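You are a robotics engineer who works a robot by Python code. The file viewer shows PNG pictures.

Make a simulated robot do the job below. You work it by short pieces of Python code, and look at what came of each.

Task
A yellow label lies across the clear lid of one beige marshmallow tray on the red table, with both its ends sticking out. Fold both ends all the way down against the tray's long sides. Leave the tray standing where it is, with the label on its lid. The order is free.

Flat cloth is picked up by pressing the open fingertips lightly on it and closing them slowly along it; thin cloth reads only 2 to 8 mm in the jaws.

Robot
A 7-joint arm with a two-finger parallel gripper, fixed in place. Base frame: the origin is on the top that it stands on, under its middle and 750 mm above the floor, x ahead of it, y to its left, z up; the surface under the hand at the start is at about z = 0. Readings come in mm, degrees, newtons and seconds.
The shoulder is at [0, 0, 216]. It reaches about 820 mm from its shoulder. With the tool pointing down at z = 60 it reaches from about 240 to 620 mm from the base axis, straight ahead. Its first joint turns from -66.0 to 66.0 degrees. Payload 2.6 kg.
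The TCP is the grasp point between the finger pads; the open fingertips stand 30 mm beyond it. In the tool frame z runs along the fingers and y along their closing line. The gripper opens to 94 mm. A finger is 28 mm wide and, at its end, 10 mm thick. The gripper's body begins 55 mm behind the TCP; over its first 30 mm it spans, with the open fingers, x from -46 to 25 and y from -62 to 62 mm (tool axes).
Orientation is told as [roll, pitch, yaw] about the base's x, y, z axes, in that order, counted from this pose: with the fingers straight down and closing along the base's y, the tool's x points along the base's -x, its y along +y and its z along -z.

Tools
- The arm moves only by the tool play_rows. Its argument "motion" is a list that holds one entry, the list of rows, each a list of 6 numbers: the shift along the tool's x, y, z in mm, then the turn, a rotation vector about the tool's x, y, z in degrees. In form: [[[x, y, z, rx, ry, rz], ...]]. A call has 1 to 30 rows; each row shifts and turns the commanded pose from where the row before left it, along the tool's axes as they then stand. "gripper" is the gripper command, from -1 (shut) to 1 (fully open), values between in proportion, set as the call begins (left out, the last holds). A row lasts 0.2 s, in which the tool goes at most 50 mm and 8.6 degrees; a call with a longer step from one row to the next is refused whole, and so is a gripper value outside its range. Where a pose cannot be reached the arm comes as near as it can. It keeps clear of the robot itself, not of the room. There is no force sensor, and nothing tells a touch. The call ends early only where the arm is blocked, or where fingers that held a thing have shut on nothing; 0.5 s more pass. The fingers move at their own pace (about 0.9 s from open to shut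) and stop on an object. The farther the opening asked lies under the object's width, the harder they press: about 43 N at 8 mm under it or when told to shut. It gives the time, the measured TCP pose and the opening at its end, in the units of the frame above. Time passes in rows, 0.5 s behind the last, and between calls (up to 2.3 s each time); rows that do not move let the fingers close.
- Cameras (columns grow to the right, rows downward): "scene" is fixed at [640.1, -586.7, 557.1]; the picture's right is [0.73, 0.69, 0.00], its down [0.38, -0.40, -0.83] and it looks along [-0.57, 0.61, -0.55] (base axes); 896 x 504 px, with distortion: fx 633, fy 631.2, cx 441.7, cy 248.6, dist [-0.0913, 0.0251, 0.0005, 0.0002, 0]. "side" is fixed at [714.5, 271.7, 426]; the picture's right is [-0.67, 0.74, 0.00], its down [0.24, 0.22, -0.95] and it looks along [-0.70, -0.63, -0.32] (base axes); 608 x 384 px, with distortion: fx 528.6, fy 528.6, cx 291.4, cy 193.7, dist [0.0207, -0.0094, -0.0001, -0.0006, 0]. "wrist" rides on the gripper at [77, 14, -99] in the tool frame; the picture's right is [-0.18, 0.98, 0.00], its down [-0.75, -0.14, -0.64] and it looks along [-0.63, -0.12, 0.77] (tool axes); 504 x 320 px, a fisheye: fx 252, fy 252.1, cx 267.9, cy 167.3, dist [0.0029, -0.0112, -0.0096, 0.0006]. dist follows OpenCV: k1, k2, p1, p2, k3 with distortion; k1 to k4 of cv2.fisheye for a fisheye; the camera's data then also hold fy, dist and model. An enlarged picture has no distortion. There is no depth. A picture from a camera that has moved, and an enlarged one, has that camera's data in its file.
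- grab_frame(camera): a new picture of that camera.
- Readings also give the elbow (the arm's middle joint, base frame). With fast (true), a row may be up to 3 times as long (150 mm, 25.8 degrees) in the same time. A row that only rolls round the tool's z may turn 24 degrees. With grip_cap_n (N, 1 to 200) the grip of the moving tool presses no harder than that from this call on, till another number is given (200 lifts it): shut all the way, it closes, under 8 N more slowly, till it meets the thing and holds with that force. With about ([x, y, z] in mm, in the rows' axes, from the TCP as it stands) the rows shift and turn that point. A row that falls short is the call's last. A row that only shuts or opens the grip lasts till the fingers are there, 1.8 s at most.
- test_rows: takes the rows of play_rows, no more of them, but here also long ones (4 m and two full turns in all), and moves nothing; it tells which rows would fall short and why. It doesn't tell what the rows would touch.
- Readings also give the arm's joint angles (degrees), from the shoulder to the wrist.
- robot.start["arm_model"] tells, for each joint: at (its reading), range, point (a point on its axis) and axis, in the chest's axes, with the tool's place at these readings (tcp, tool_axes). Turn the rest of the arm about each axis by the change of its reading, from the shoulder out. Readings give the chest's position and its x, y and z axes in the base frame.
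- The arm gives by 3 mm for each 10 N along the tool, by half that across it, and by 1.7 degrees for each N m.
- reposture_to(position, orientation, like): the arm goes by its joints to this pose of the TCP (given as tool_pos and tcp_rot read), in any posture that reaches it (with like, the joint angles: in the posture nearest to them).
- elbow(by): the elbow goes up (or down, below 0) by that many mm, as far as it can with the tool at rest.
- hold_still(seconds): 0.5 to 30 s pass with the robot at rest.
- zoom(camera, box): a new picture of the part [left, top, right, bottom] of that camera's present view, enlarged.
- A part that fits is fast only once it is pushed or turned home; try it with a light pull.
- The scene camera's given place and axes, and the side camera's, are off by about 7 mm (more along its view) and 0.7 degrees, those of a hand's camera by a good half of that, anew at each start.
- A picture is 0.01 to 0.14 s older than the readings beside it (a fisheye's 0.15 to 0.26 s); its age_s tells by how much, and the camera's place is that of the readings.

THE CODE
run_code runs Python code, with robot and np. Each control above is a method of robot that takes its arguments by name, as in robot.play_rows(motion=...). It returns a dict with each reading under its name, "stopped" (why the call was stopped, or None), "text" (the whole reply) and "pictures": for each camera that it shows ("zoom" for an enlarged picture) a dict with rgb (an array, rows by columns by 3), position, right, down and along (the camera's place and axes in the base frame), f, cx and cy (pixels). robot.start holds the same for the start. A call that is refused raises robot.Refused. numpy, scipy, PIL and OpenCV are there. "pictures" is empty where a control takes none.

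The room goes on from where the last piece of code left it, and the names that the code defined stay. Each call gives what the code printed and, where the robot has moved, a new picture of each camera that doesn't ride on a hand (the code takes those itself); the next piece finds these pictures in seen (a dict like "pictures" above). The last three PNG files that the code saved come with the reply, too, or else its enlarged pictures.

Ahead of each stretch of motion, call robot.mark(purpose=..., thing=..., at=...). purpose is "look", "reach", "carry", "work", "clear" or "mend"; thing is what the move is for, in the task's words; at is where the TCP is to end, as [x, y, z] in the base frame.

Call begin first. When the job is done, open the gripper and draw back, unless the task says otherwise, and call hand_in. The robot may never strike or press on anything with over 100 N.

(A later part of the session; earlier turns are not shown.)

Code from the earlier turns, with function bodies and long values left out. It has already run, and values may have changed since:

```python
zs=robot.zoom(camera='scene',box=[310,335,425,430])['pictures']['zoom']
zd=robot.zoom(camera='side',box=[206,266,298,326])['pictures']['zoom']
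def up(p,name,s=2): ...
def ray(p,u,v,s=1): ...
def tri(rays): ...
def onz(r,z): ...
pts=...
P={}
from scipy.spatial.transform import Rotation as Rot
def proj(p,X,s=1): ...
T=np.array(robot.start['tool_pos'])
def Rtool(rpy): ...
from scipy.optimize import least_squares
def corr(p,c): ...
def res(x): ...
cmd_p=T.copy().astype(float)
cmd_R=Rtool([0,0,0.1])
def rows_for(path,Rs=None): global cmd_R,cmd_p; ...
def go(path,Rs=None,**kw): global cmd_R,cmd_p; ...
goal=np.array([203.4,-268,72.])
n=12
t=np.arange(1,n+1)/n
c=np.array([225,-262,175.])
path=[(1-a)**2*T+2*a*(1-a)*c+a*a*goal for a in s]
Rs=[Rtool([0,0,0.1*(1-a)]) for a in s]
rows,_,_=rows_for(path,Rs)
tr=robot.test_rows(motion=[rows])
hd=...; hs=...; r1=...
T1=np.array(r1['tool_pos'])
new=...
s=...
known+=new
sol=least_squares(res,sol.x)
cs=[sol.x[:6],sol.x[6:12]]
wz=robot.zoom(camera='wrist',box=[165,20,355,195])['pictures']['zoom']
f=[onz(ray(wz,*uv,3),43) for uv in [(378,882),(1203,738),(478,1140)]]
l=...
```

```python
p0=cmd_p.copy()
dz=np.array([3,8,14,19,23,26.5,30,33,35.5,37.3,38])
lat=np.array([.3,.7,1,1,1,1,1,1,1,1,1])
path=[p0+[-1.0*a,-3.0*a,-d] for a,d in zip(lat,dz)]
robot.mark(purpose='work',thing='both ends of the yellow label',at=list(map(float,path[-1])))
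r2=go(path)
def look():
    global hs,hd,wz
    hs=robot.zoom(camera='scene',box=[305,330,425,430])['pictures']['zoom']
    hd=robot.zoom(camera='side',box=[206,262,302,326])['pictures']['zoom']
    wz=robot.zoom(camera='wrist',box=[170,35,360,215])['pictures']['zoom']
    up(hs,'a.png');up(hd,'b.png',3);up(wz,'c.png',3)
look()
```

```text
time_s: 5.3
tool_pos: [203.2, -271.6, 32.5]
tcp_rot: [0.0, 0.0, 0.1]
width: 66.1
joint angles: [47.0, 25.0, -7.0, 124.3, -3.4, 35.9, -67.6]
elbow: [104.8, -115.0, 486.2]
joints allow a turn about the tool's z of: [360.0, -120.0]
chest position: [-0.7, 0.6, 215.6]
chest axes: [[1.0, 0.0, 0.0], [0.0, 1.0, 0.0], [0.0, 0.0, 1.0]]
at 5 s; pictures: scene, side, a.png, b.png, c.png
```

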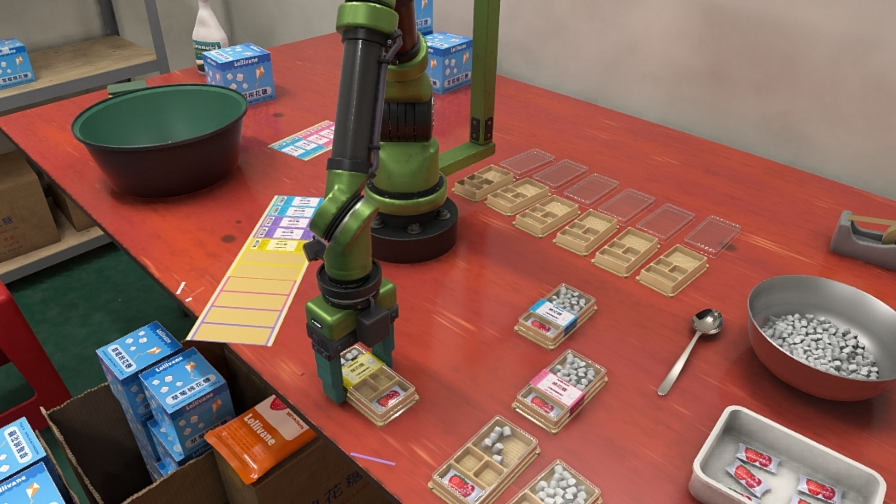

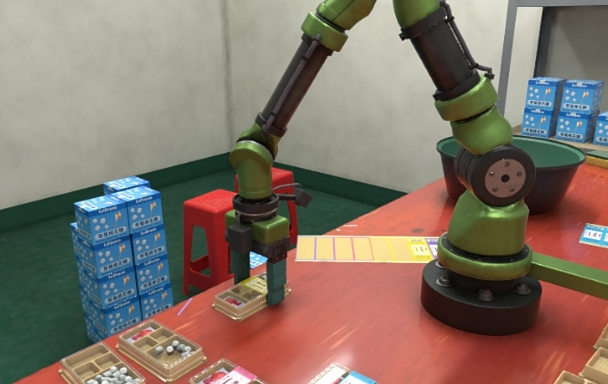

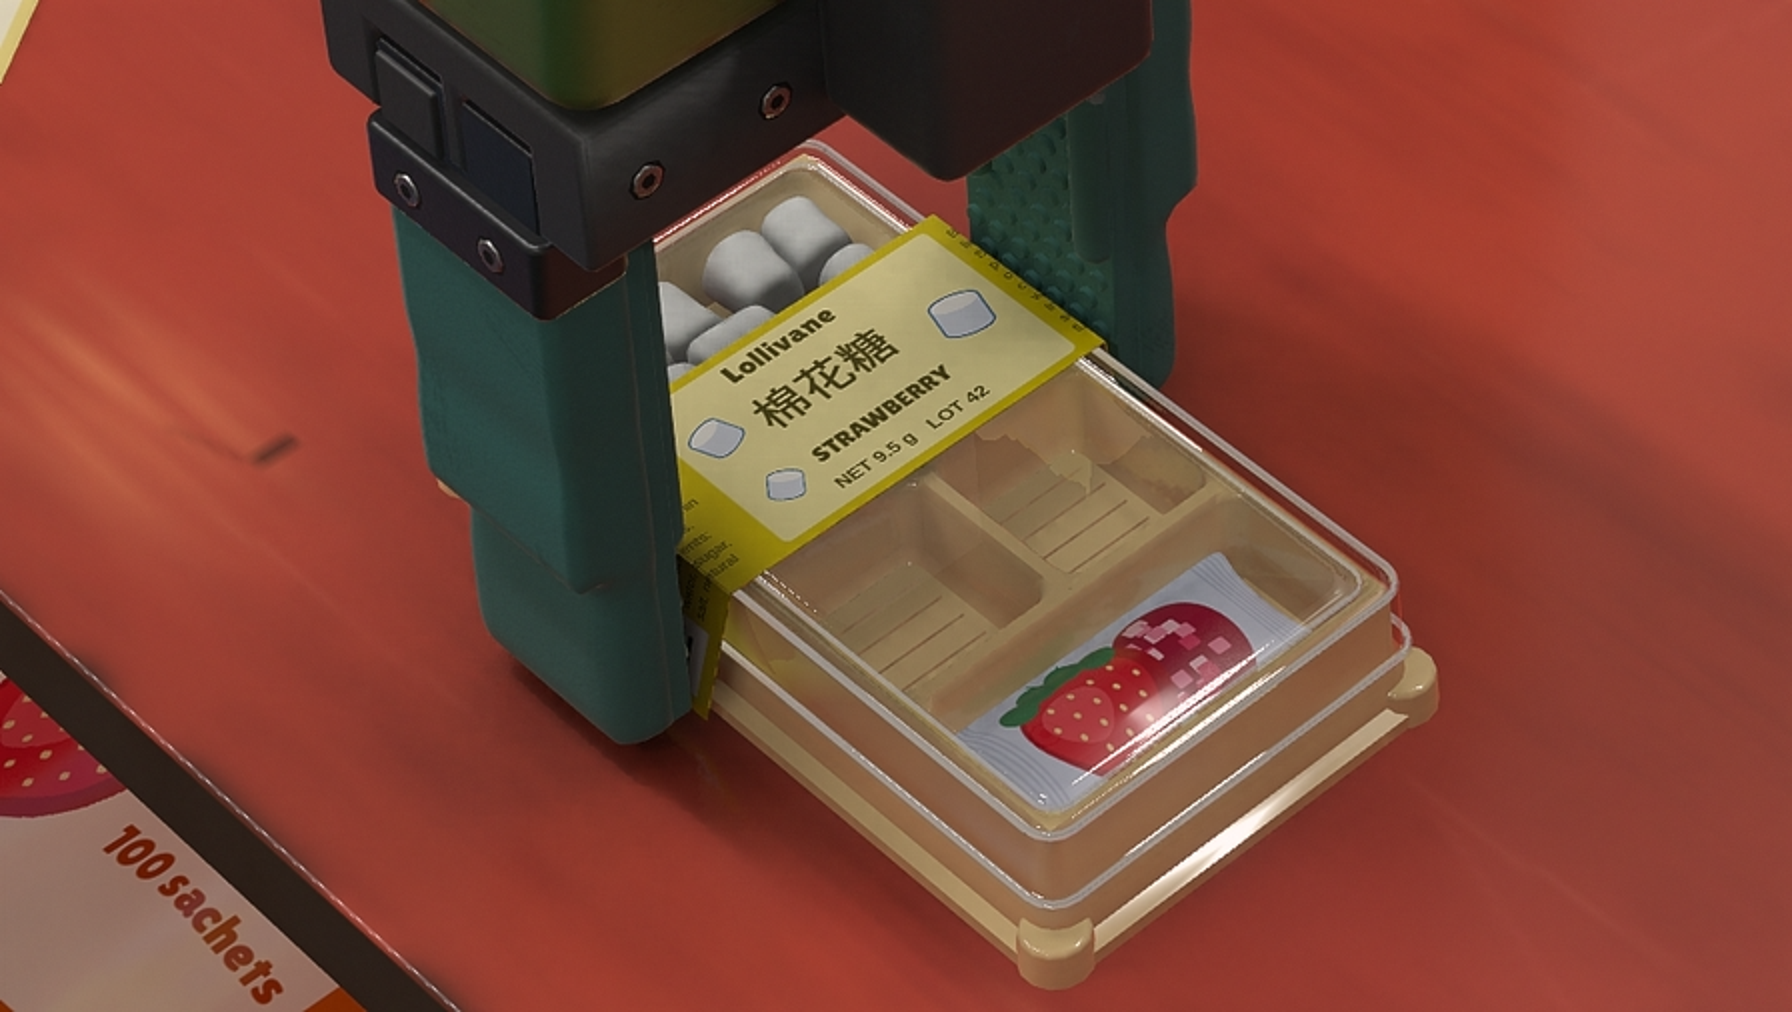

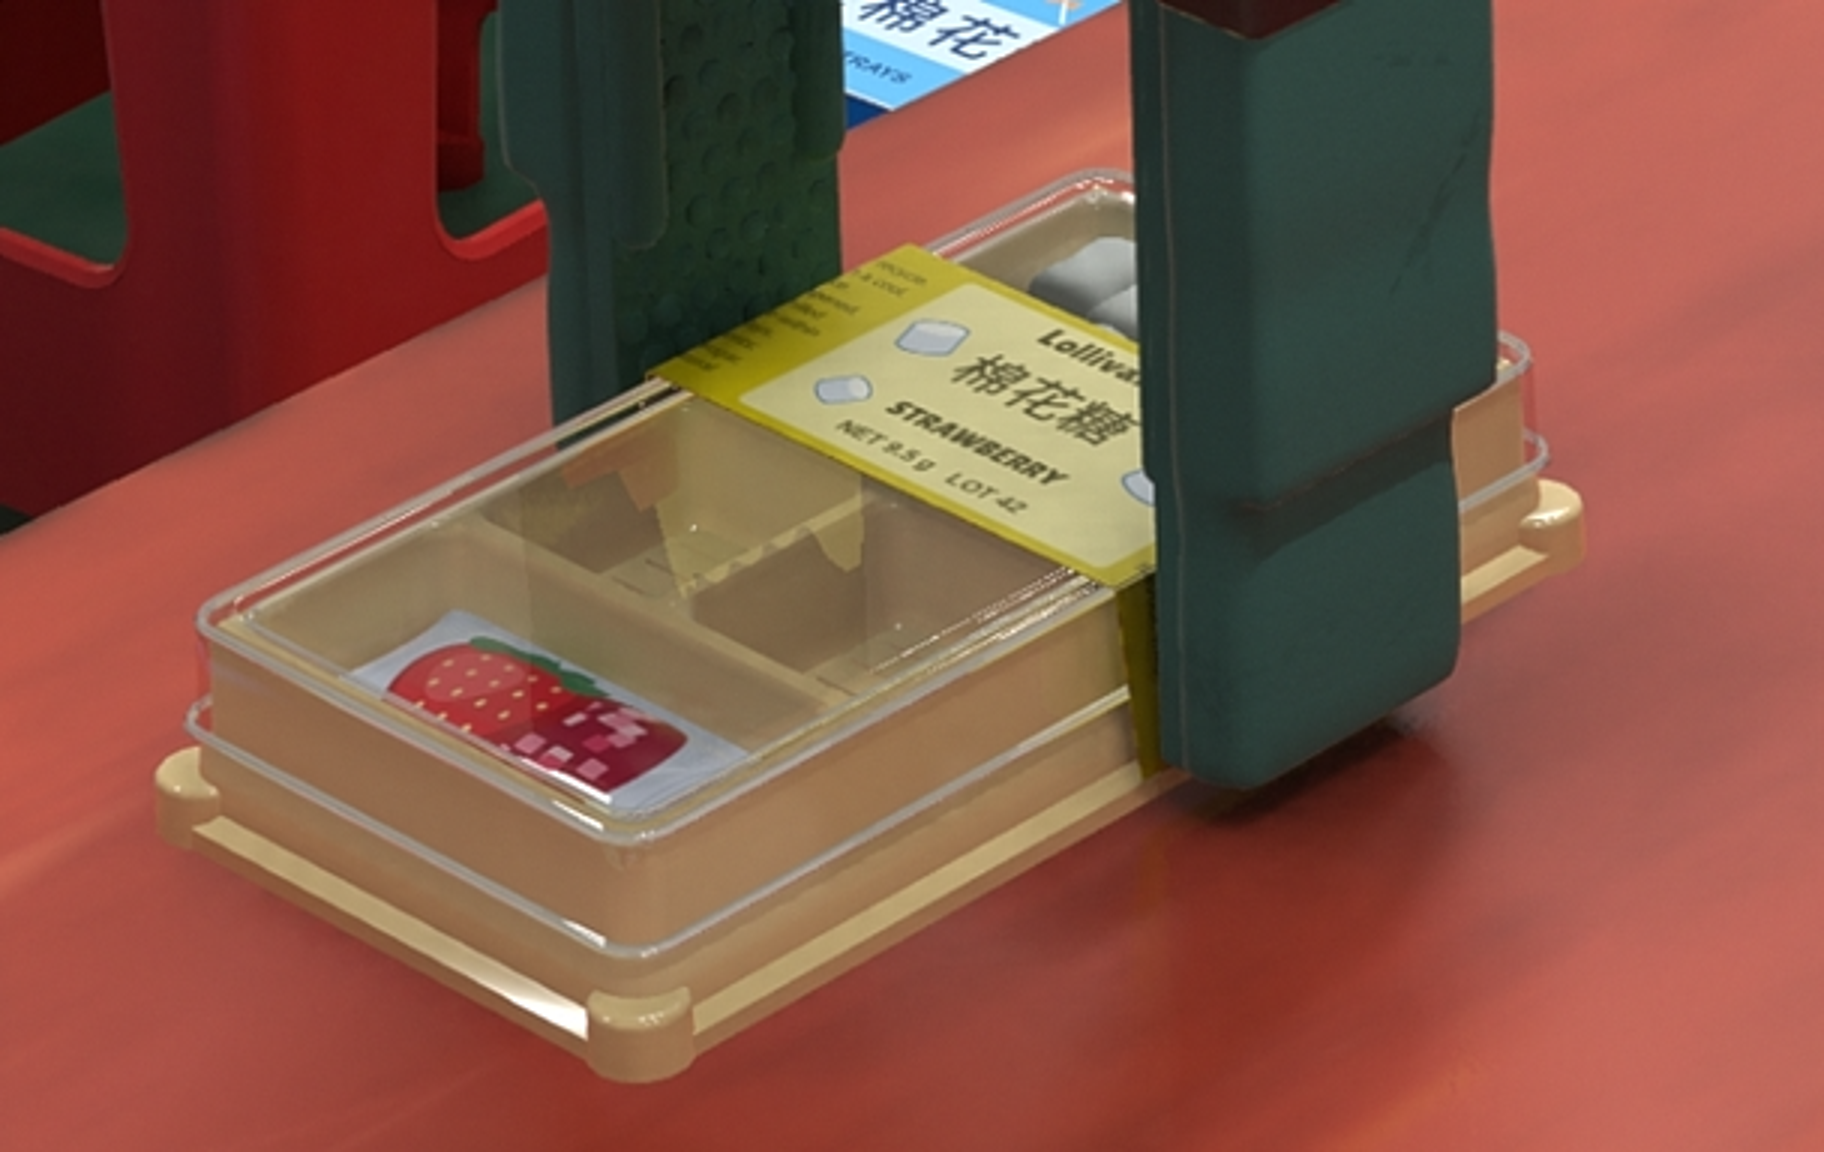

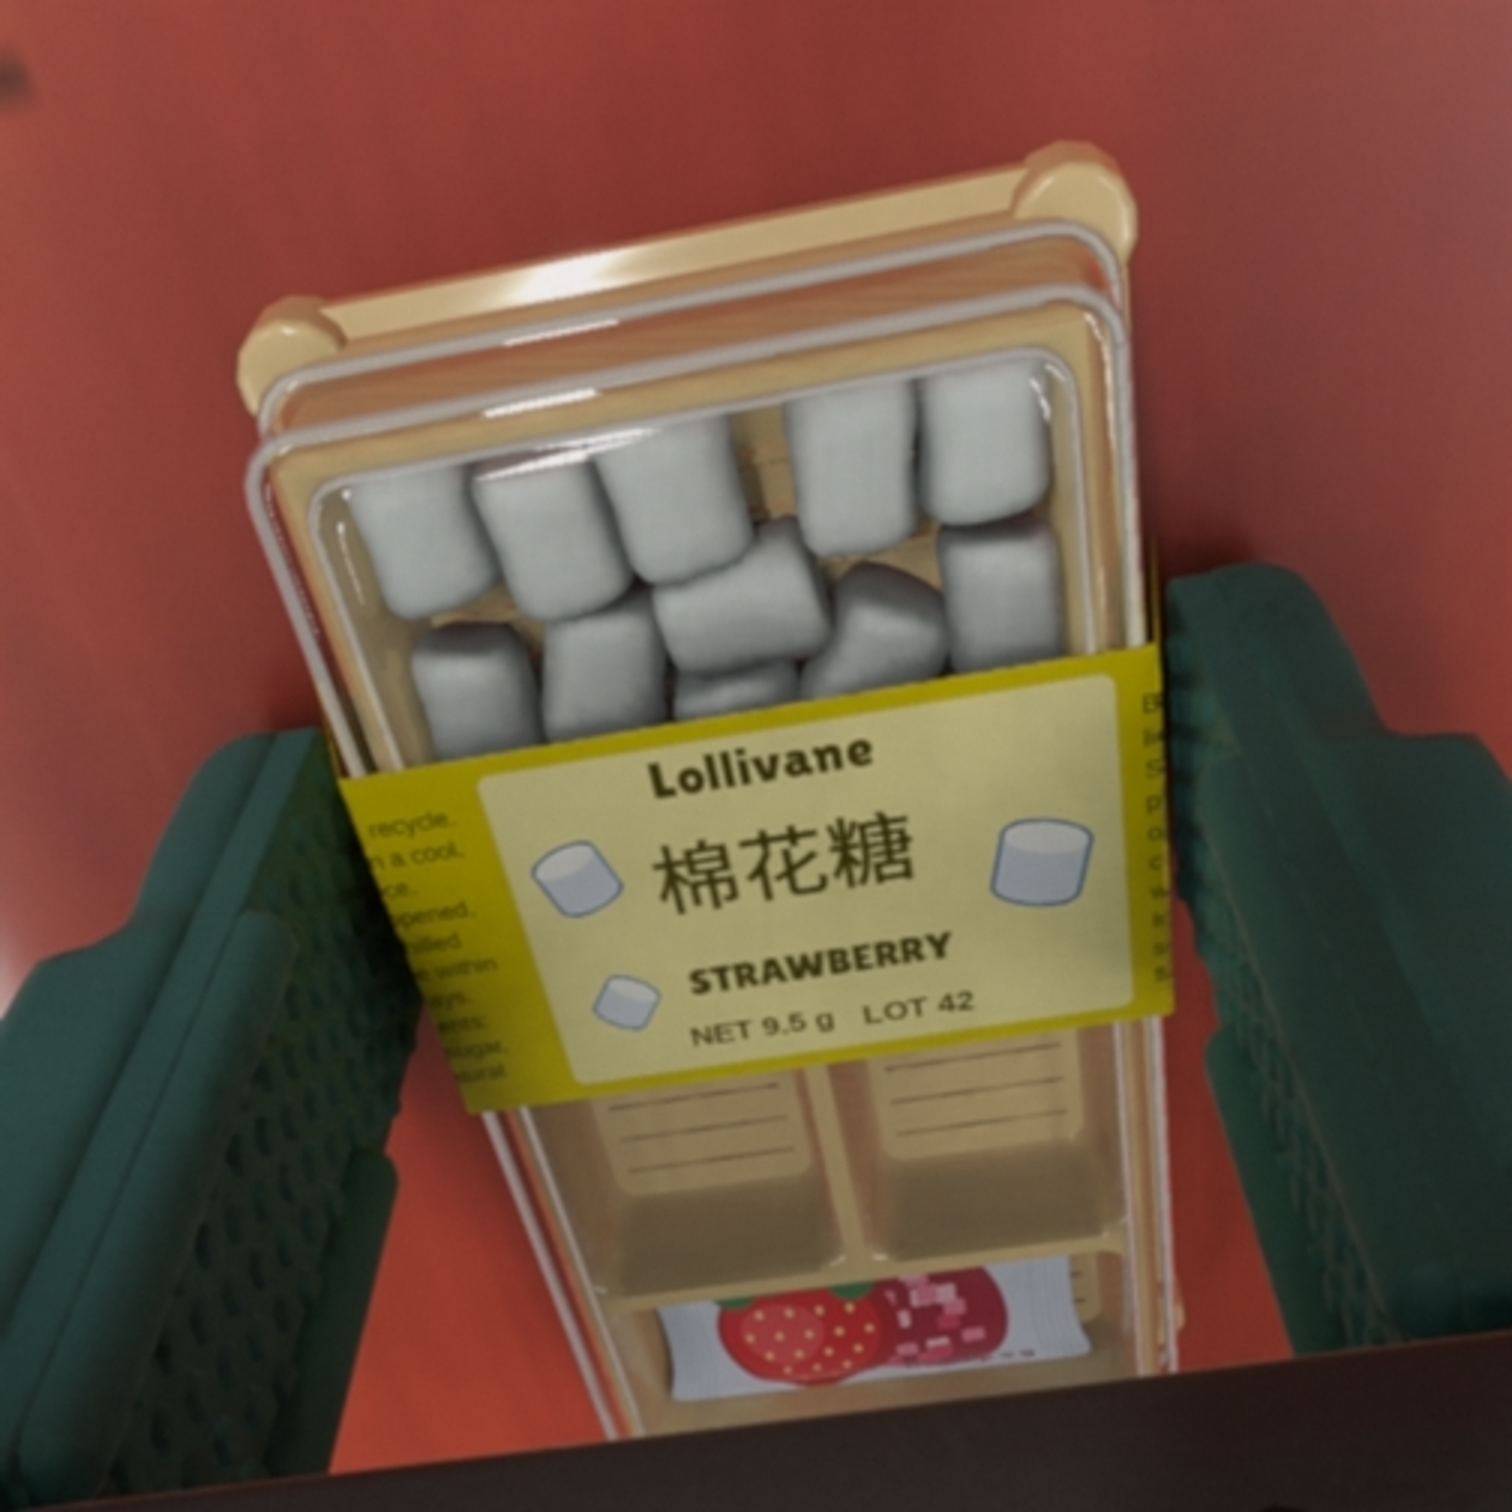

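```python
def onx(r,x):
    o,d=r; return o+d*(x-o[0])/d[0]
HS=corr(hs,cs[0]);HD=corr(hd,cs[1])
print('tip-y',onx(ray(HS,692,709,2),215.3),'tip+y',onx(ray(HD,1165,762,3),215.3))
print('end-y',onx(ray(HS,706,720,2),218),onx(ray(HS,730,594,2),218))
print('end+y',onx(ray(HD,1143,779,3),218),onx(ray(HD,1113,587,3),218))
for z in (2,3): print('flange',onz(ray(HS,900,861,2),z),onz(ray(HD,900,917,3),z))
```

```text
tip-y [ 215.3 -303.9    3.7] tip+y [ 215.3 -238.3    3.7]
end-y [ 218. -304.    4.] [ 218.  -298.8   20.9]
end+y [ 218.  -238.3    3.3] [ 218.  -241.1   20.7]
flange [ 249.  -300.9    2. ] [ 245.3 -239.8    2. ]
flange [ 249.8 -301.4    3. ] [ 246.4 -238.6    3. ]
at 5 s; pictures: none, as the robot has not moved
```

```python
p=cmd_p+[0,1.2,1.5]
robot.mark(purpose='work',thing='both ends of the yellow label',at=list(map(float,p)))
r3=go([p]*8,gripper=-1,grip_cap_n=7)
look()
```

```text
time_s: 7.0
tool_pos: [201.2, -270.1, 35.4]
tcp_rot: [-0.1, -0.1, 0.1]
width: 58.0
joint angles: [46.8, 24.5, -7.1, 124.6, -3.5, 36.0, -67.4]
elbow: [101.8, -115.4, 490.3]
joints allow a turn about the tool's z of: [360.0, -120.0]
chest position: [-0.7, 0.6, 215.6]
chest axes: [[1.0, 0.0, 0.0], [0.0, 1.0, 0.0], [0.0, 0.0, 1.0]]
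at 7 s; pictures: scene, side, a.png, b.png, c.png
```

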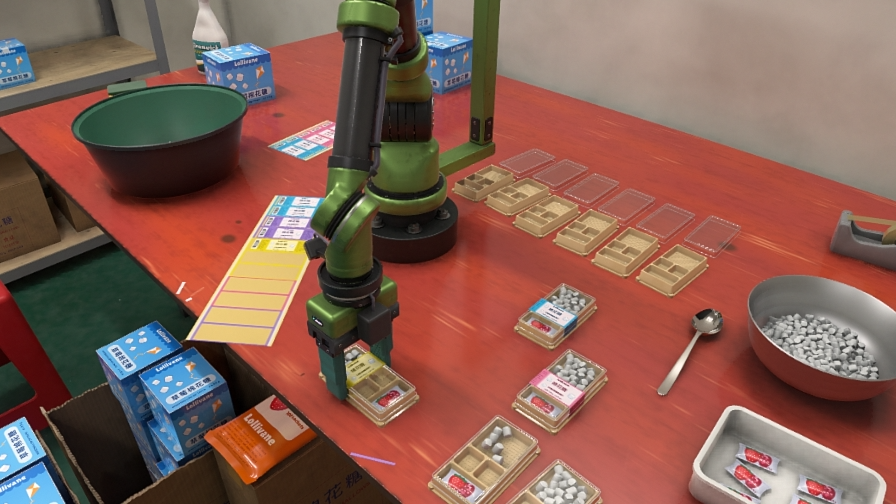

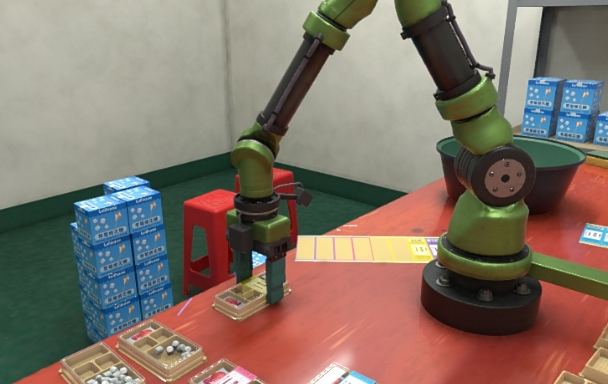

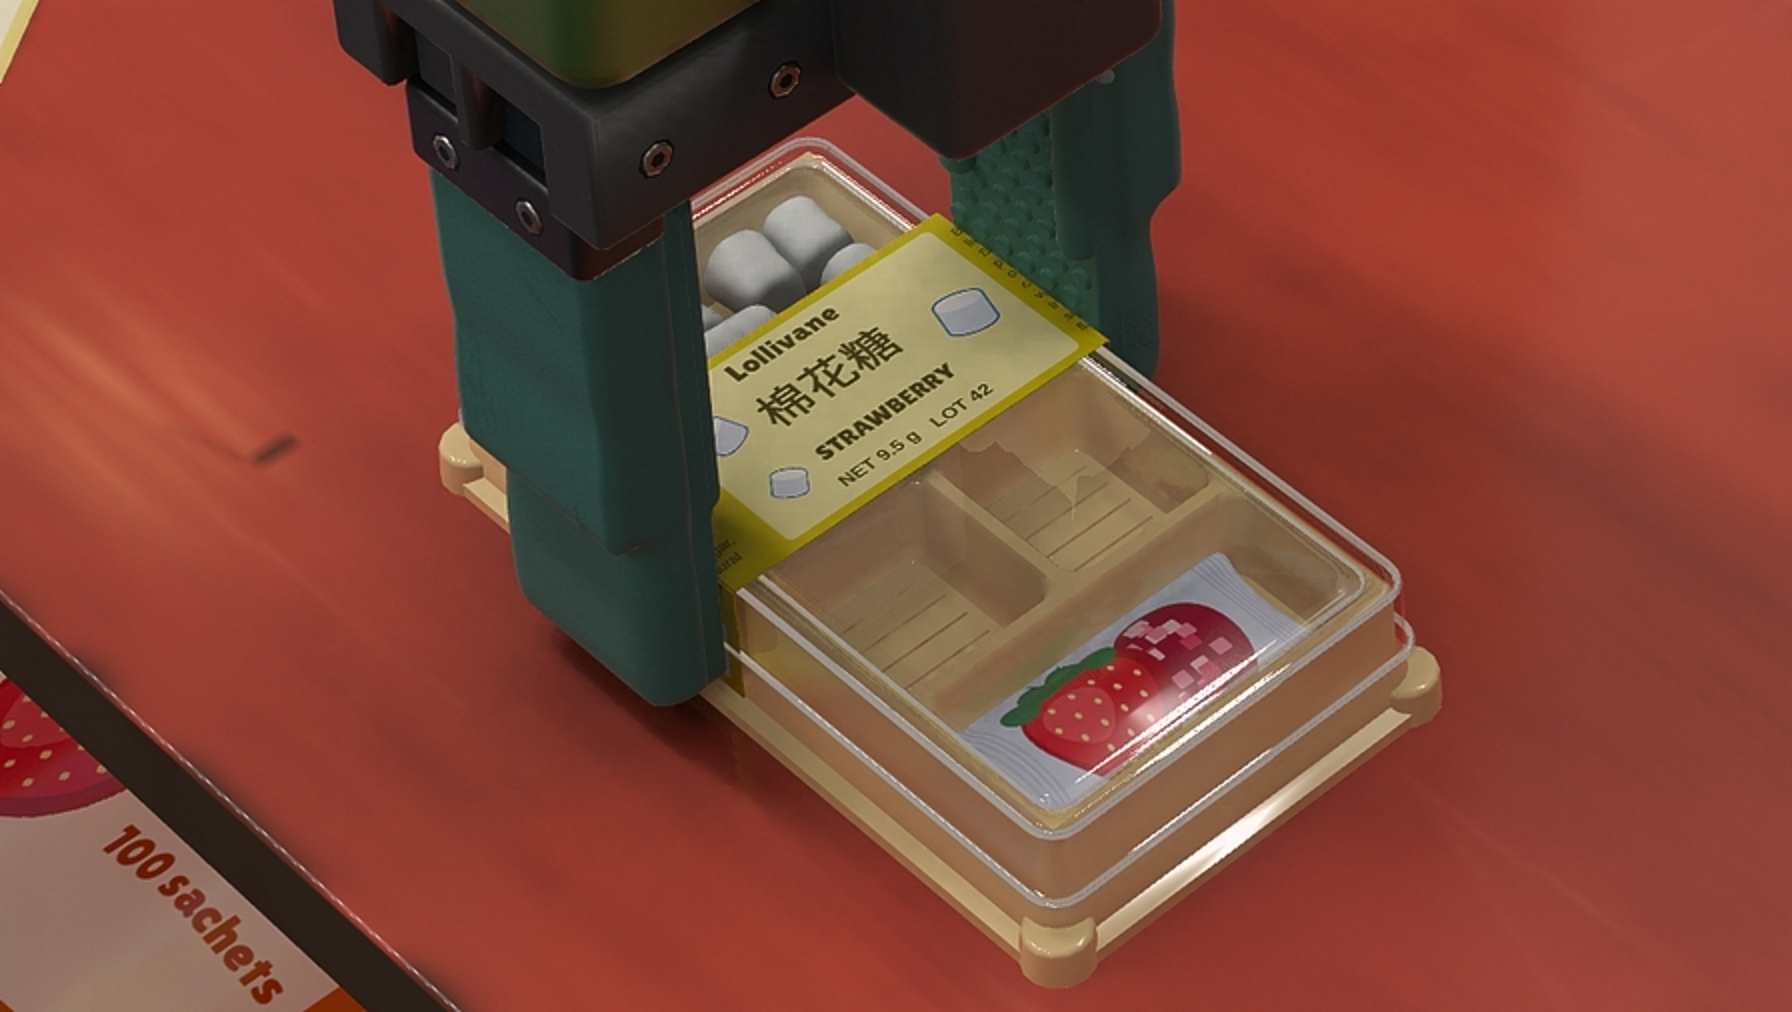

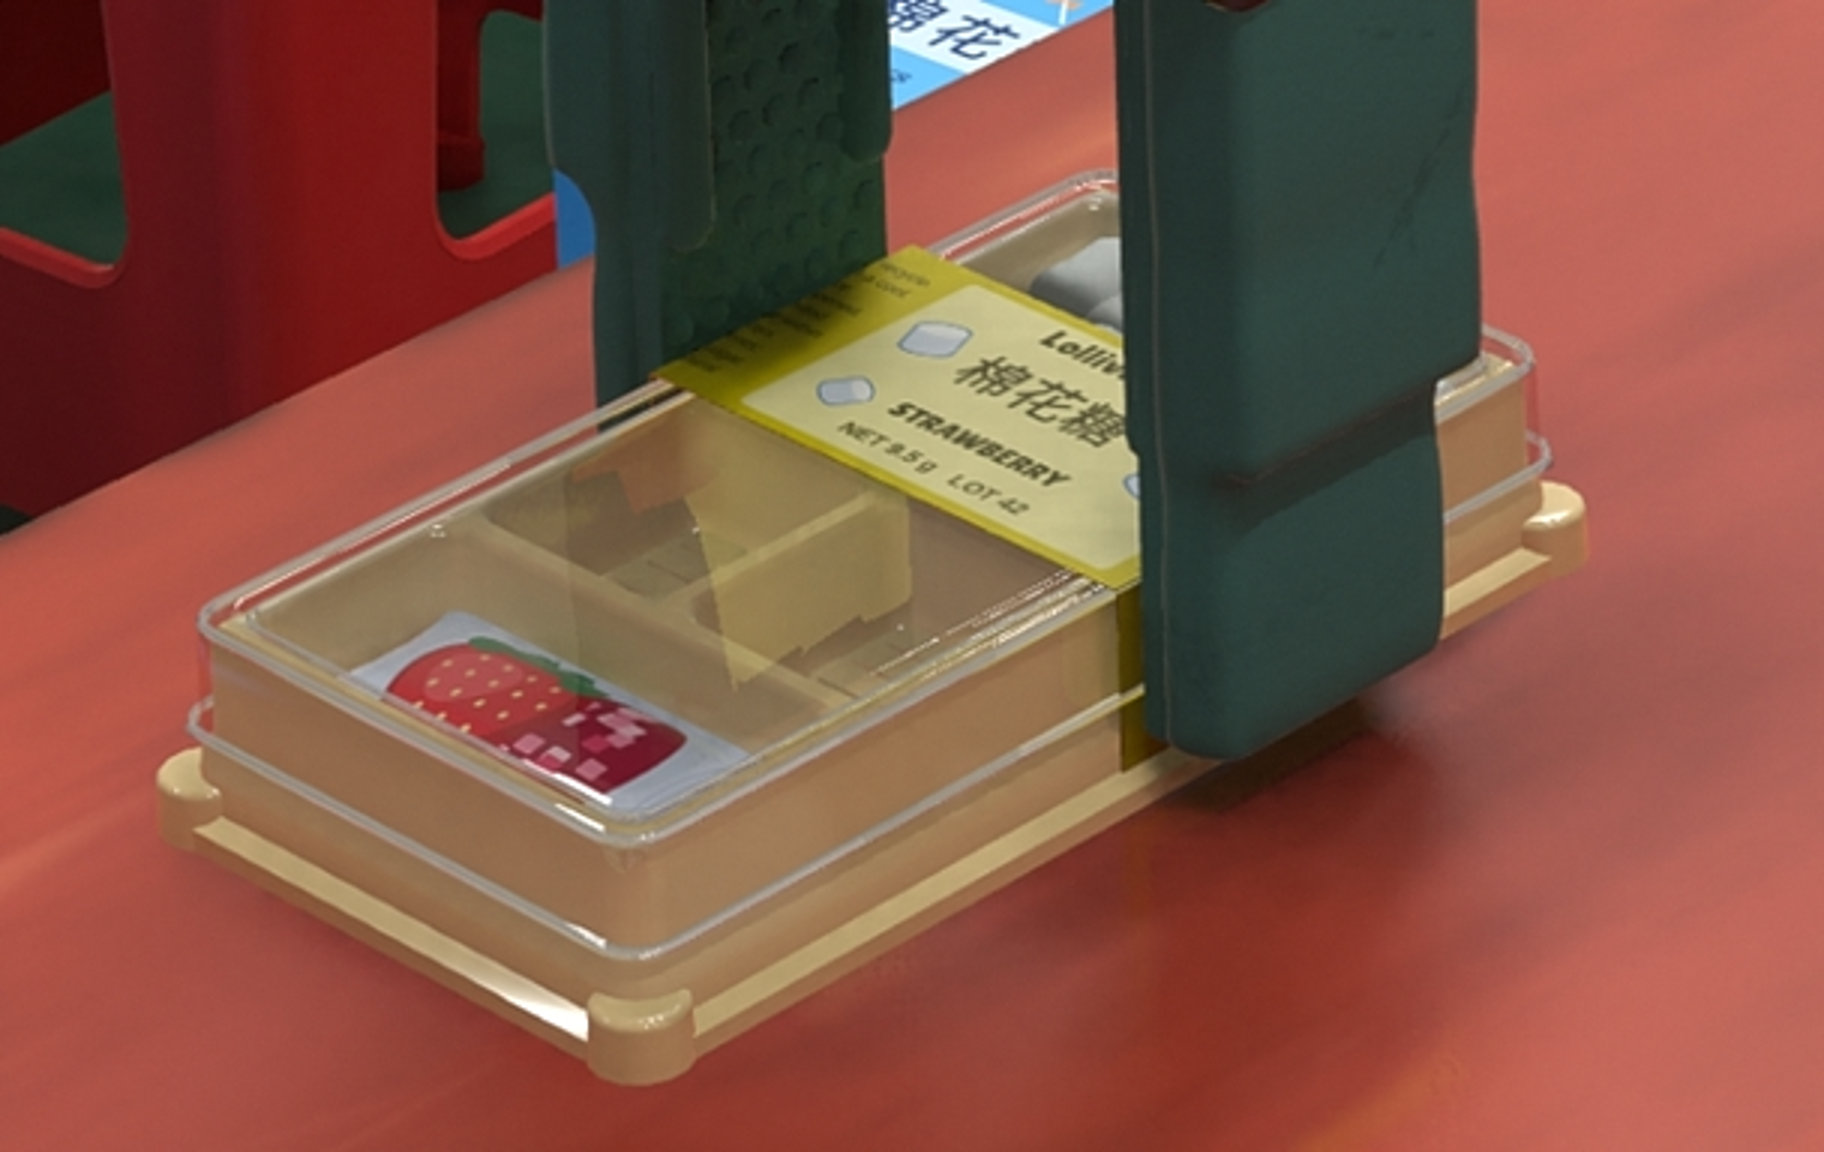

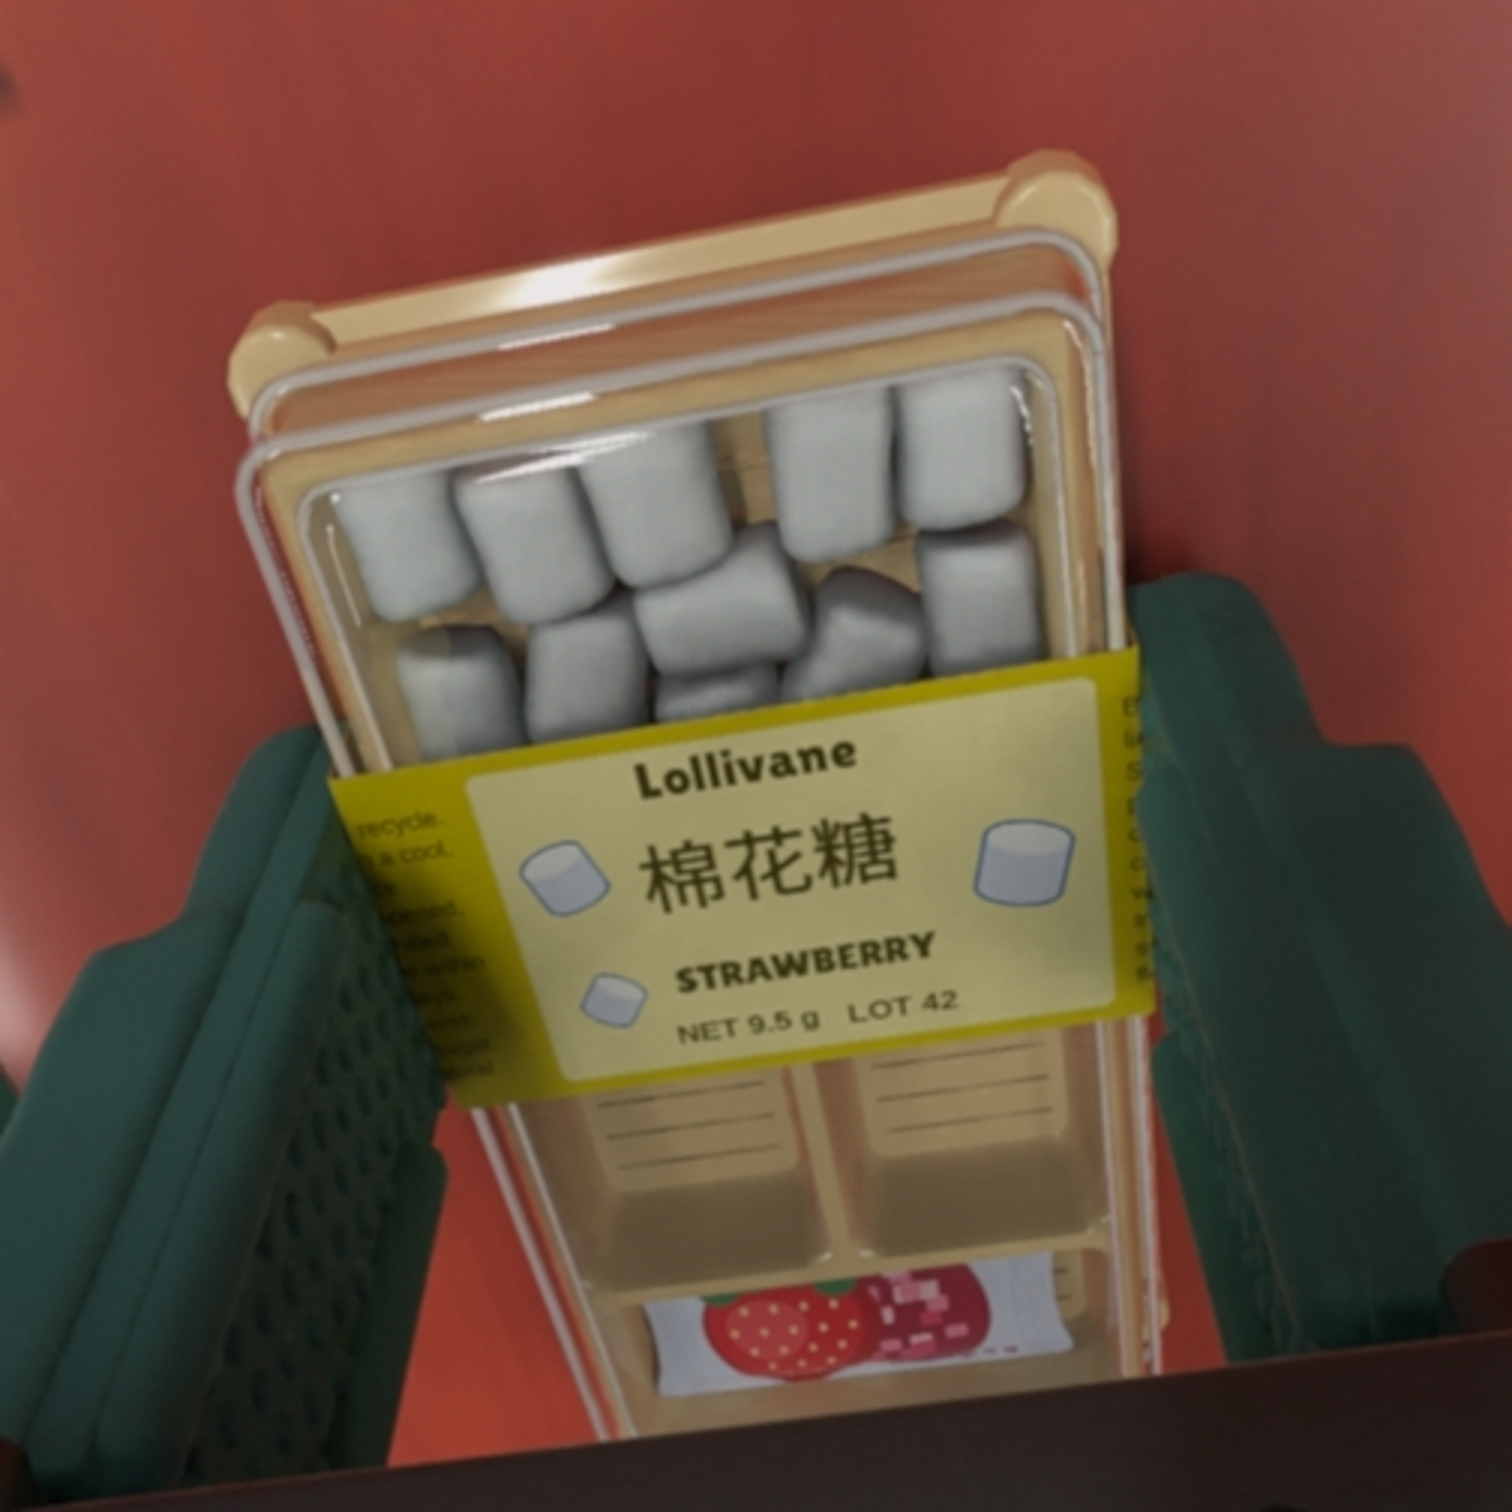

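```python
robot.mark(purpose='clear',thing='marshmallow tray with the yellow label',at=list(map(float,cmd_p)))
r4=go([cmd_p.copy()],gripper=2*78/94-1)
look()
```

```text
time_s: 8.0
tool_pos: [201.2, -270.1, 35.4]
tcp_rot: [-0.1, -0.1, 0.1]
width: 78.0
joint angles: [46.8, 24.5, -7.1, 124.6, -3.5, 36.0, -67.4]
elbow: [101.8, -115.4, 490.3]
joints allow a turn about the tool's z of: [360.0, -120.0]
chest position: [-0.7, 0.6, 215.6]
chest axes: [[1.0, 0.0, 0.0], [0.0, 1.0, 0.0], [0.0, 0.0, 1.0]]
at 8 s; pictures: scene, side, a.png, b.png, c.png
```

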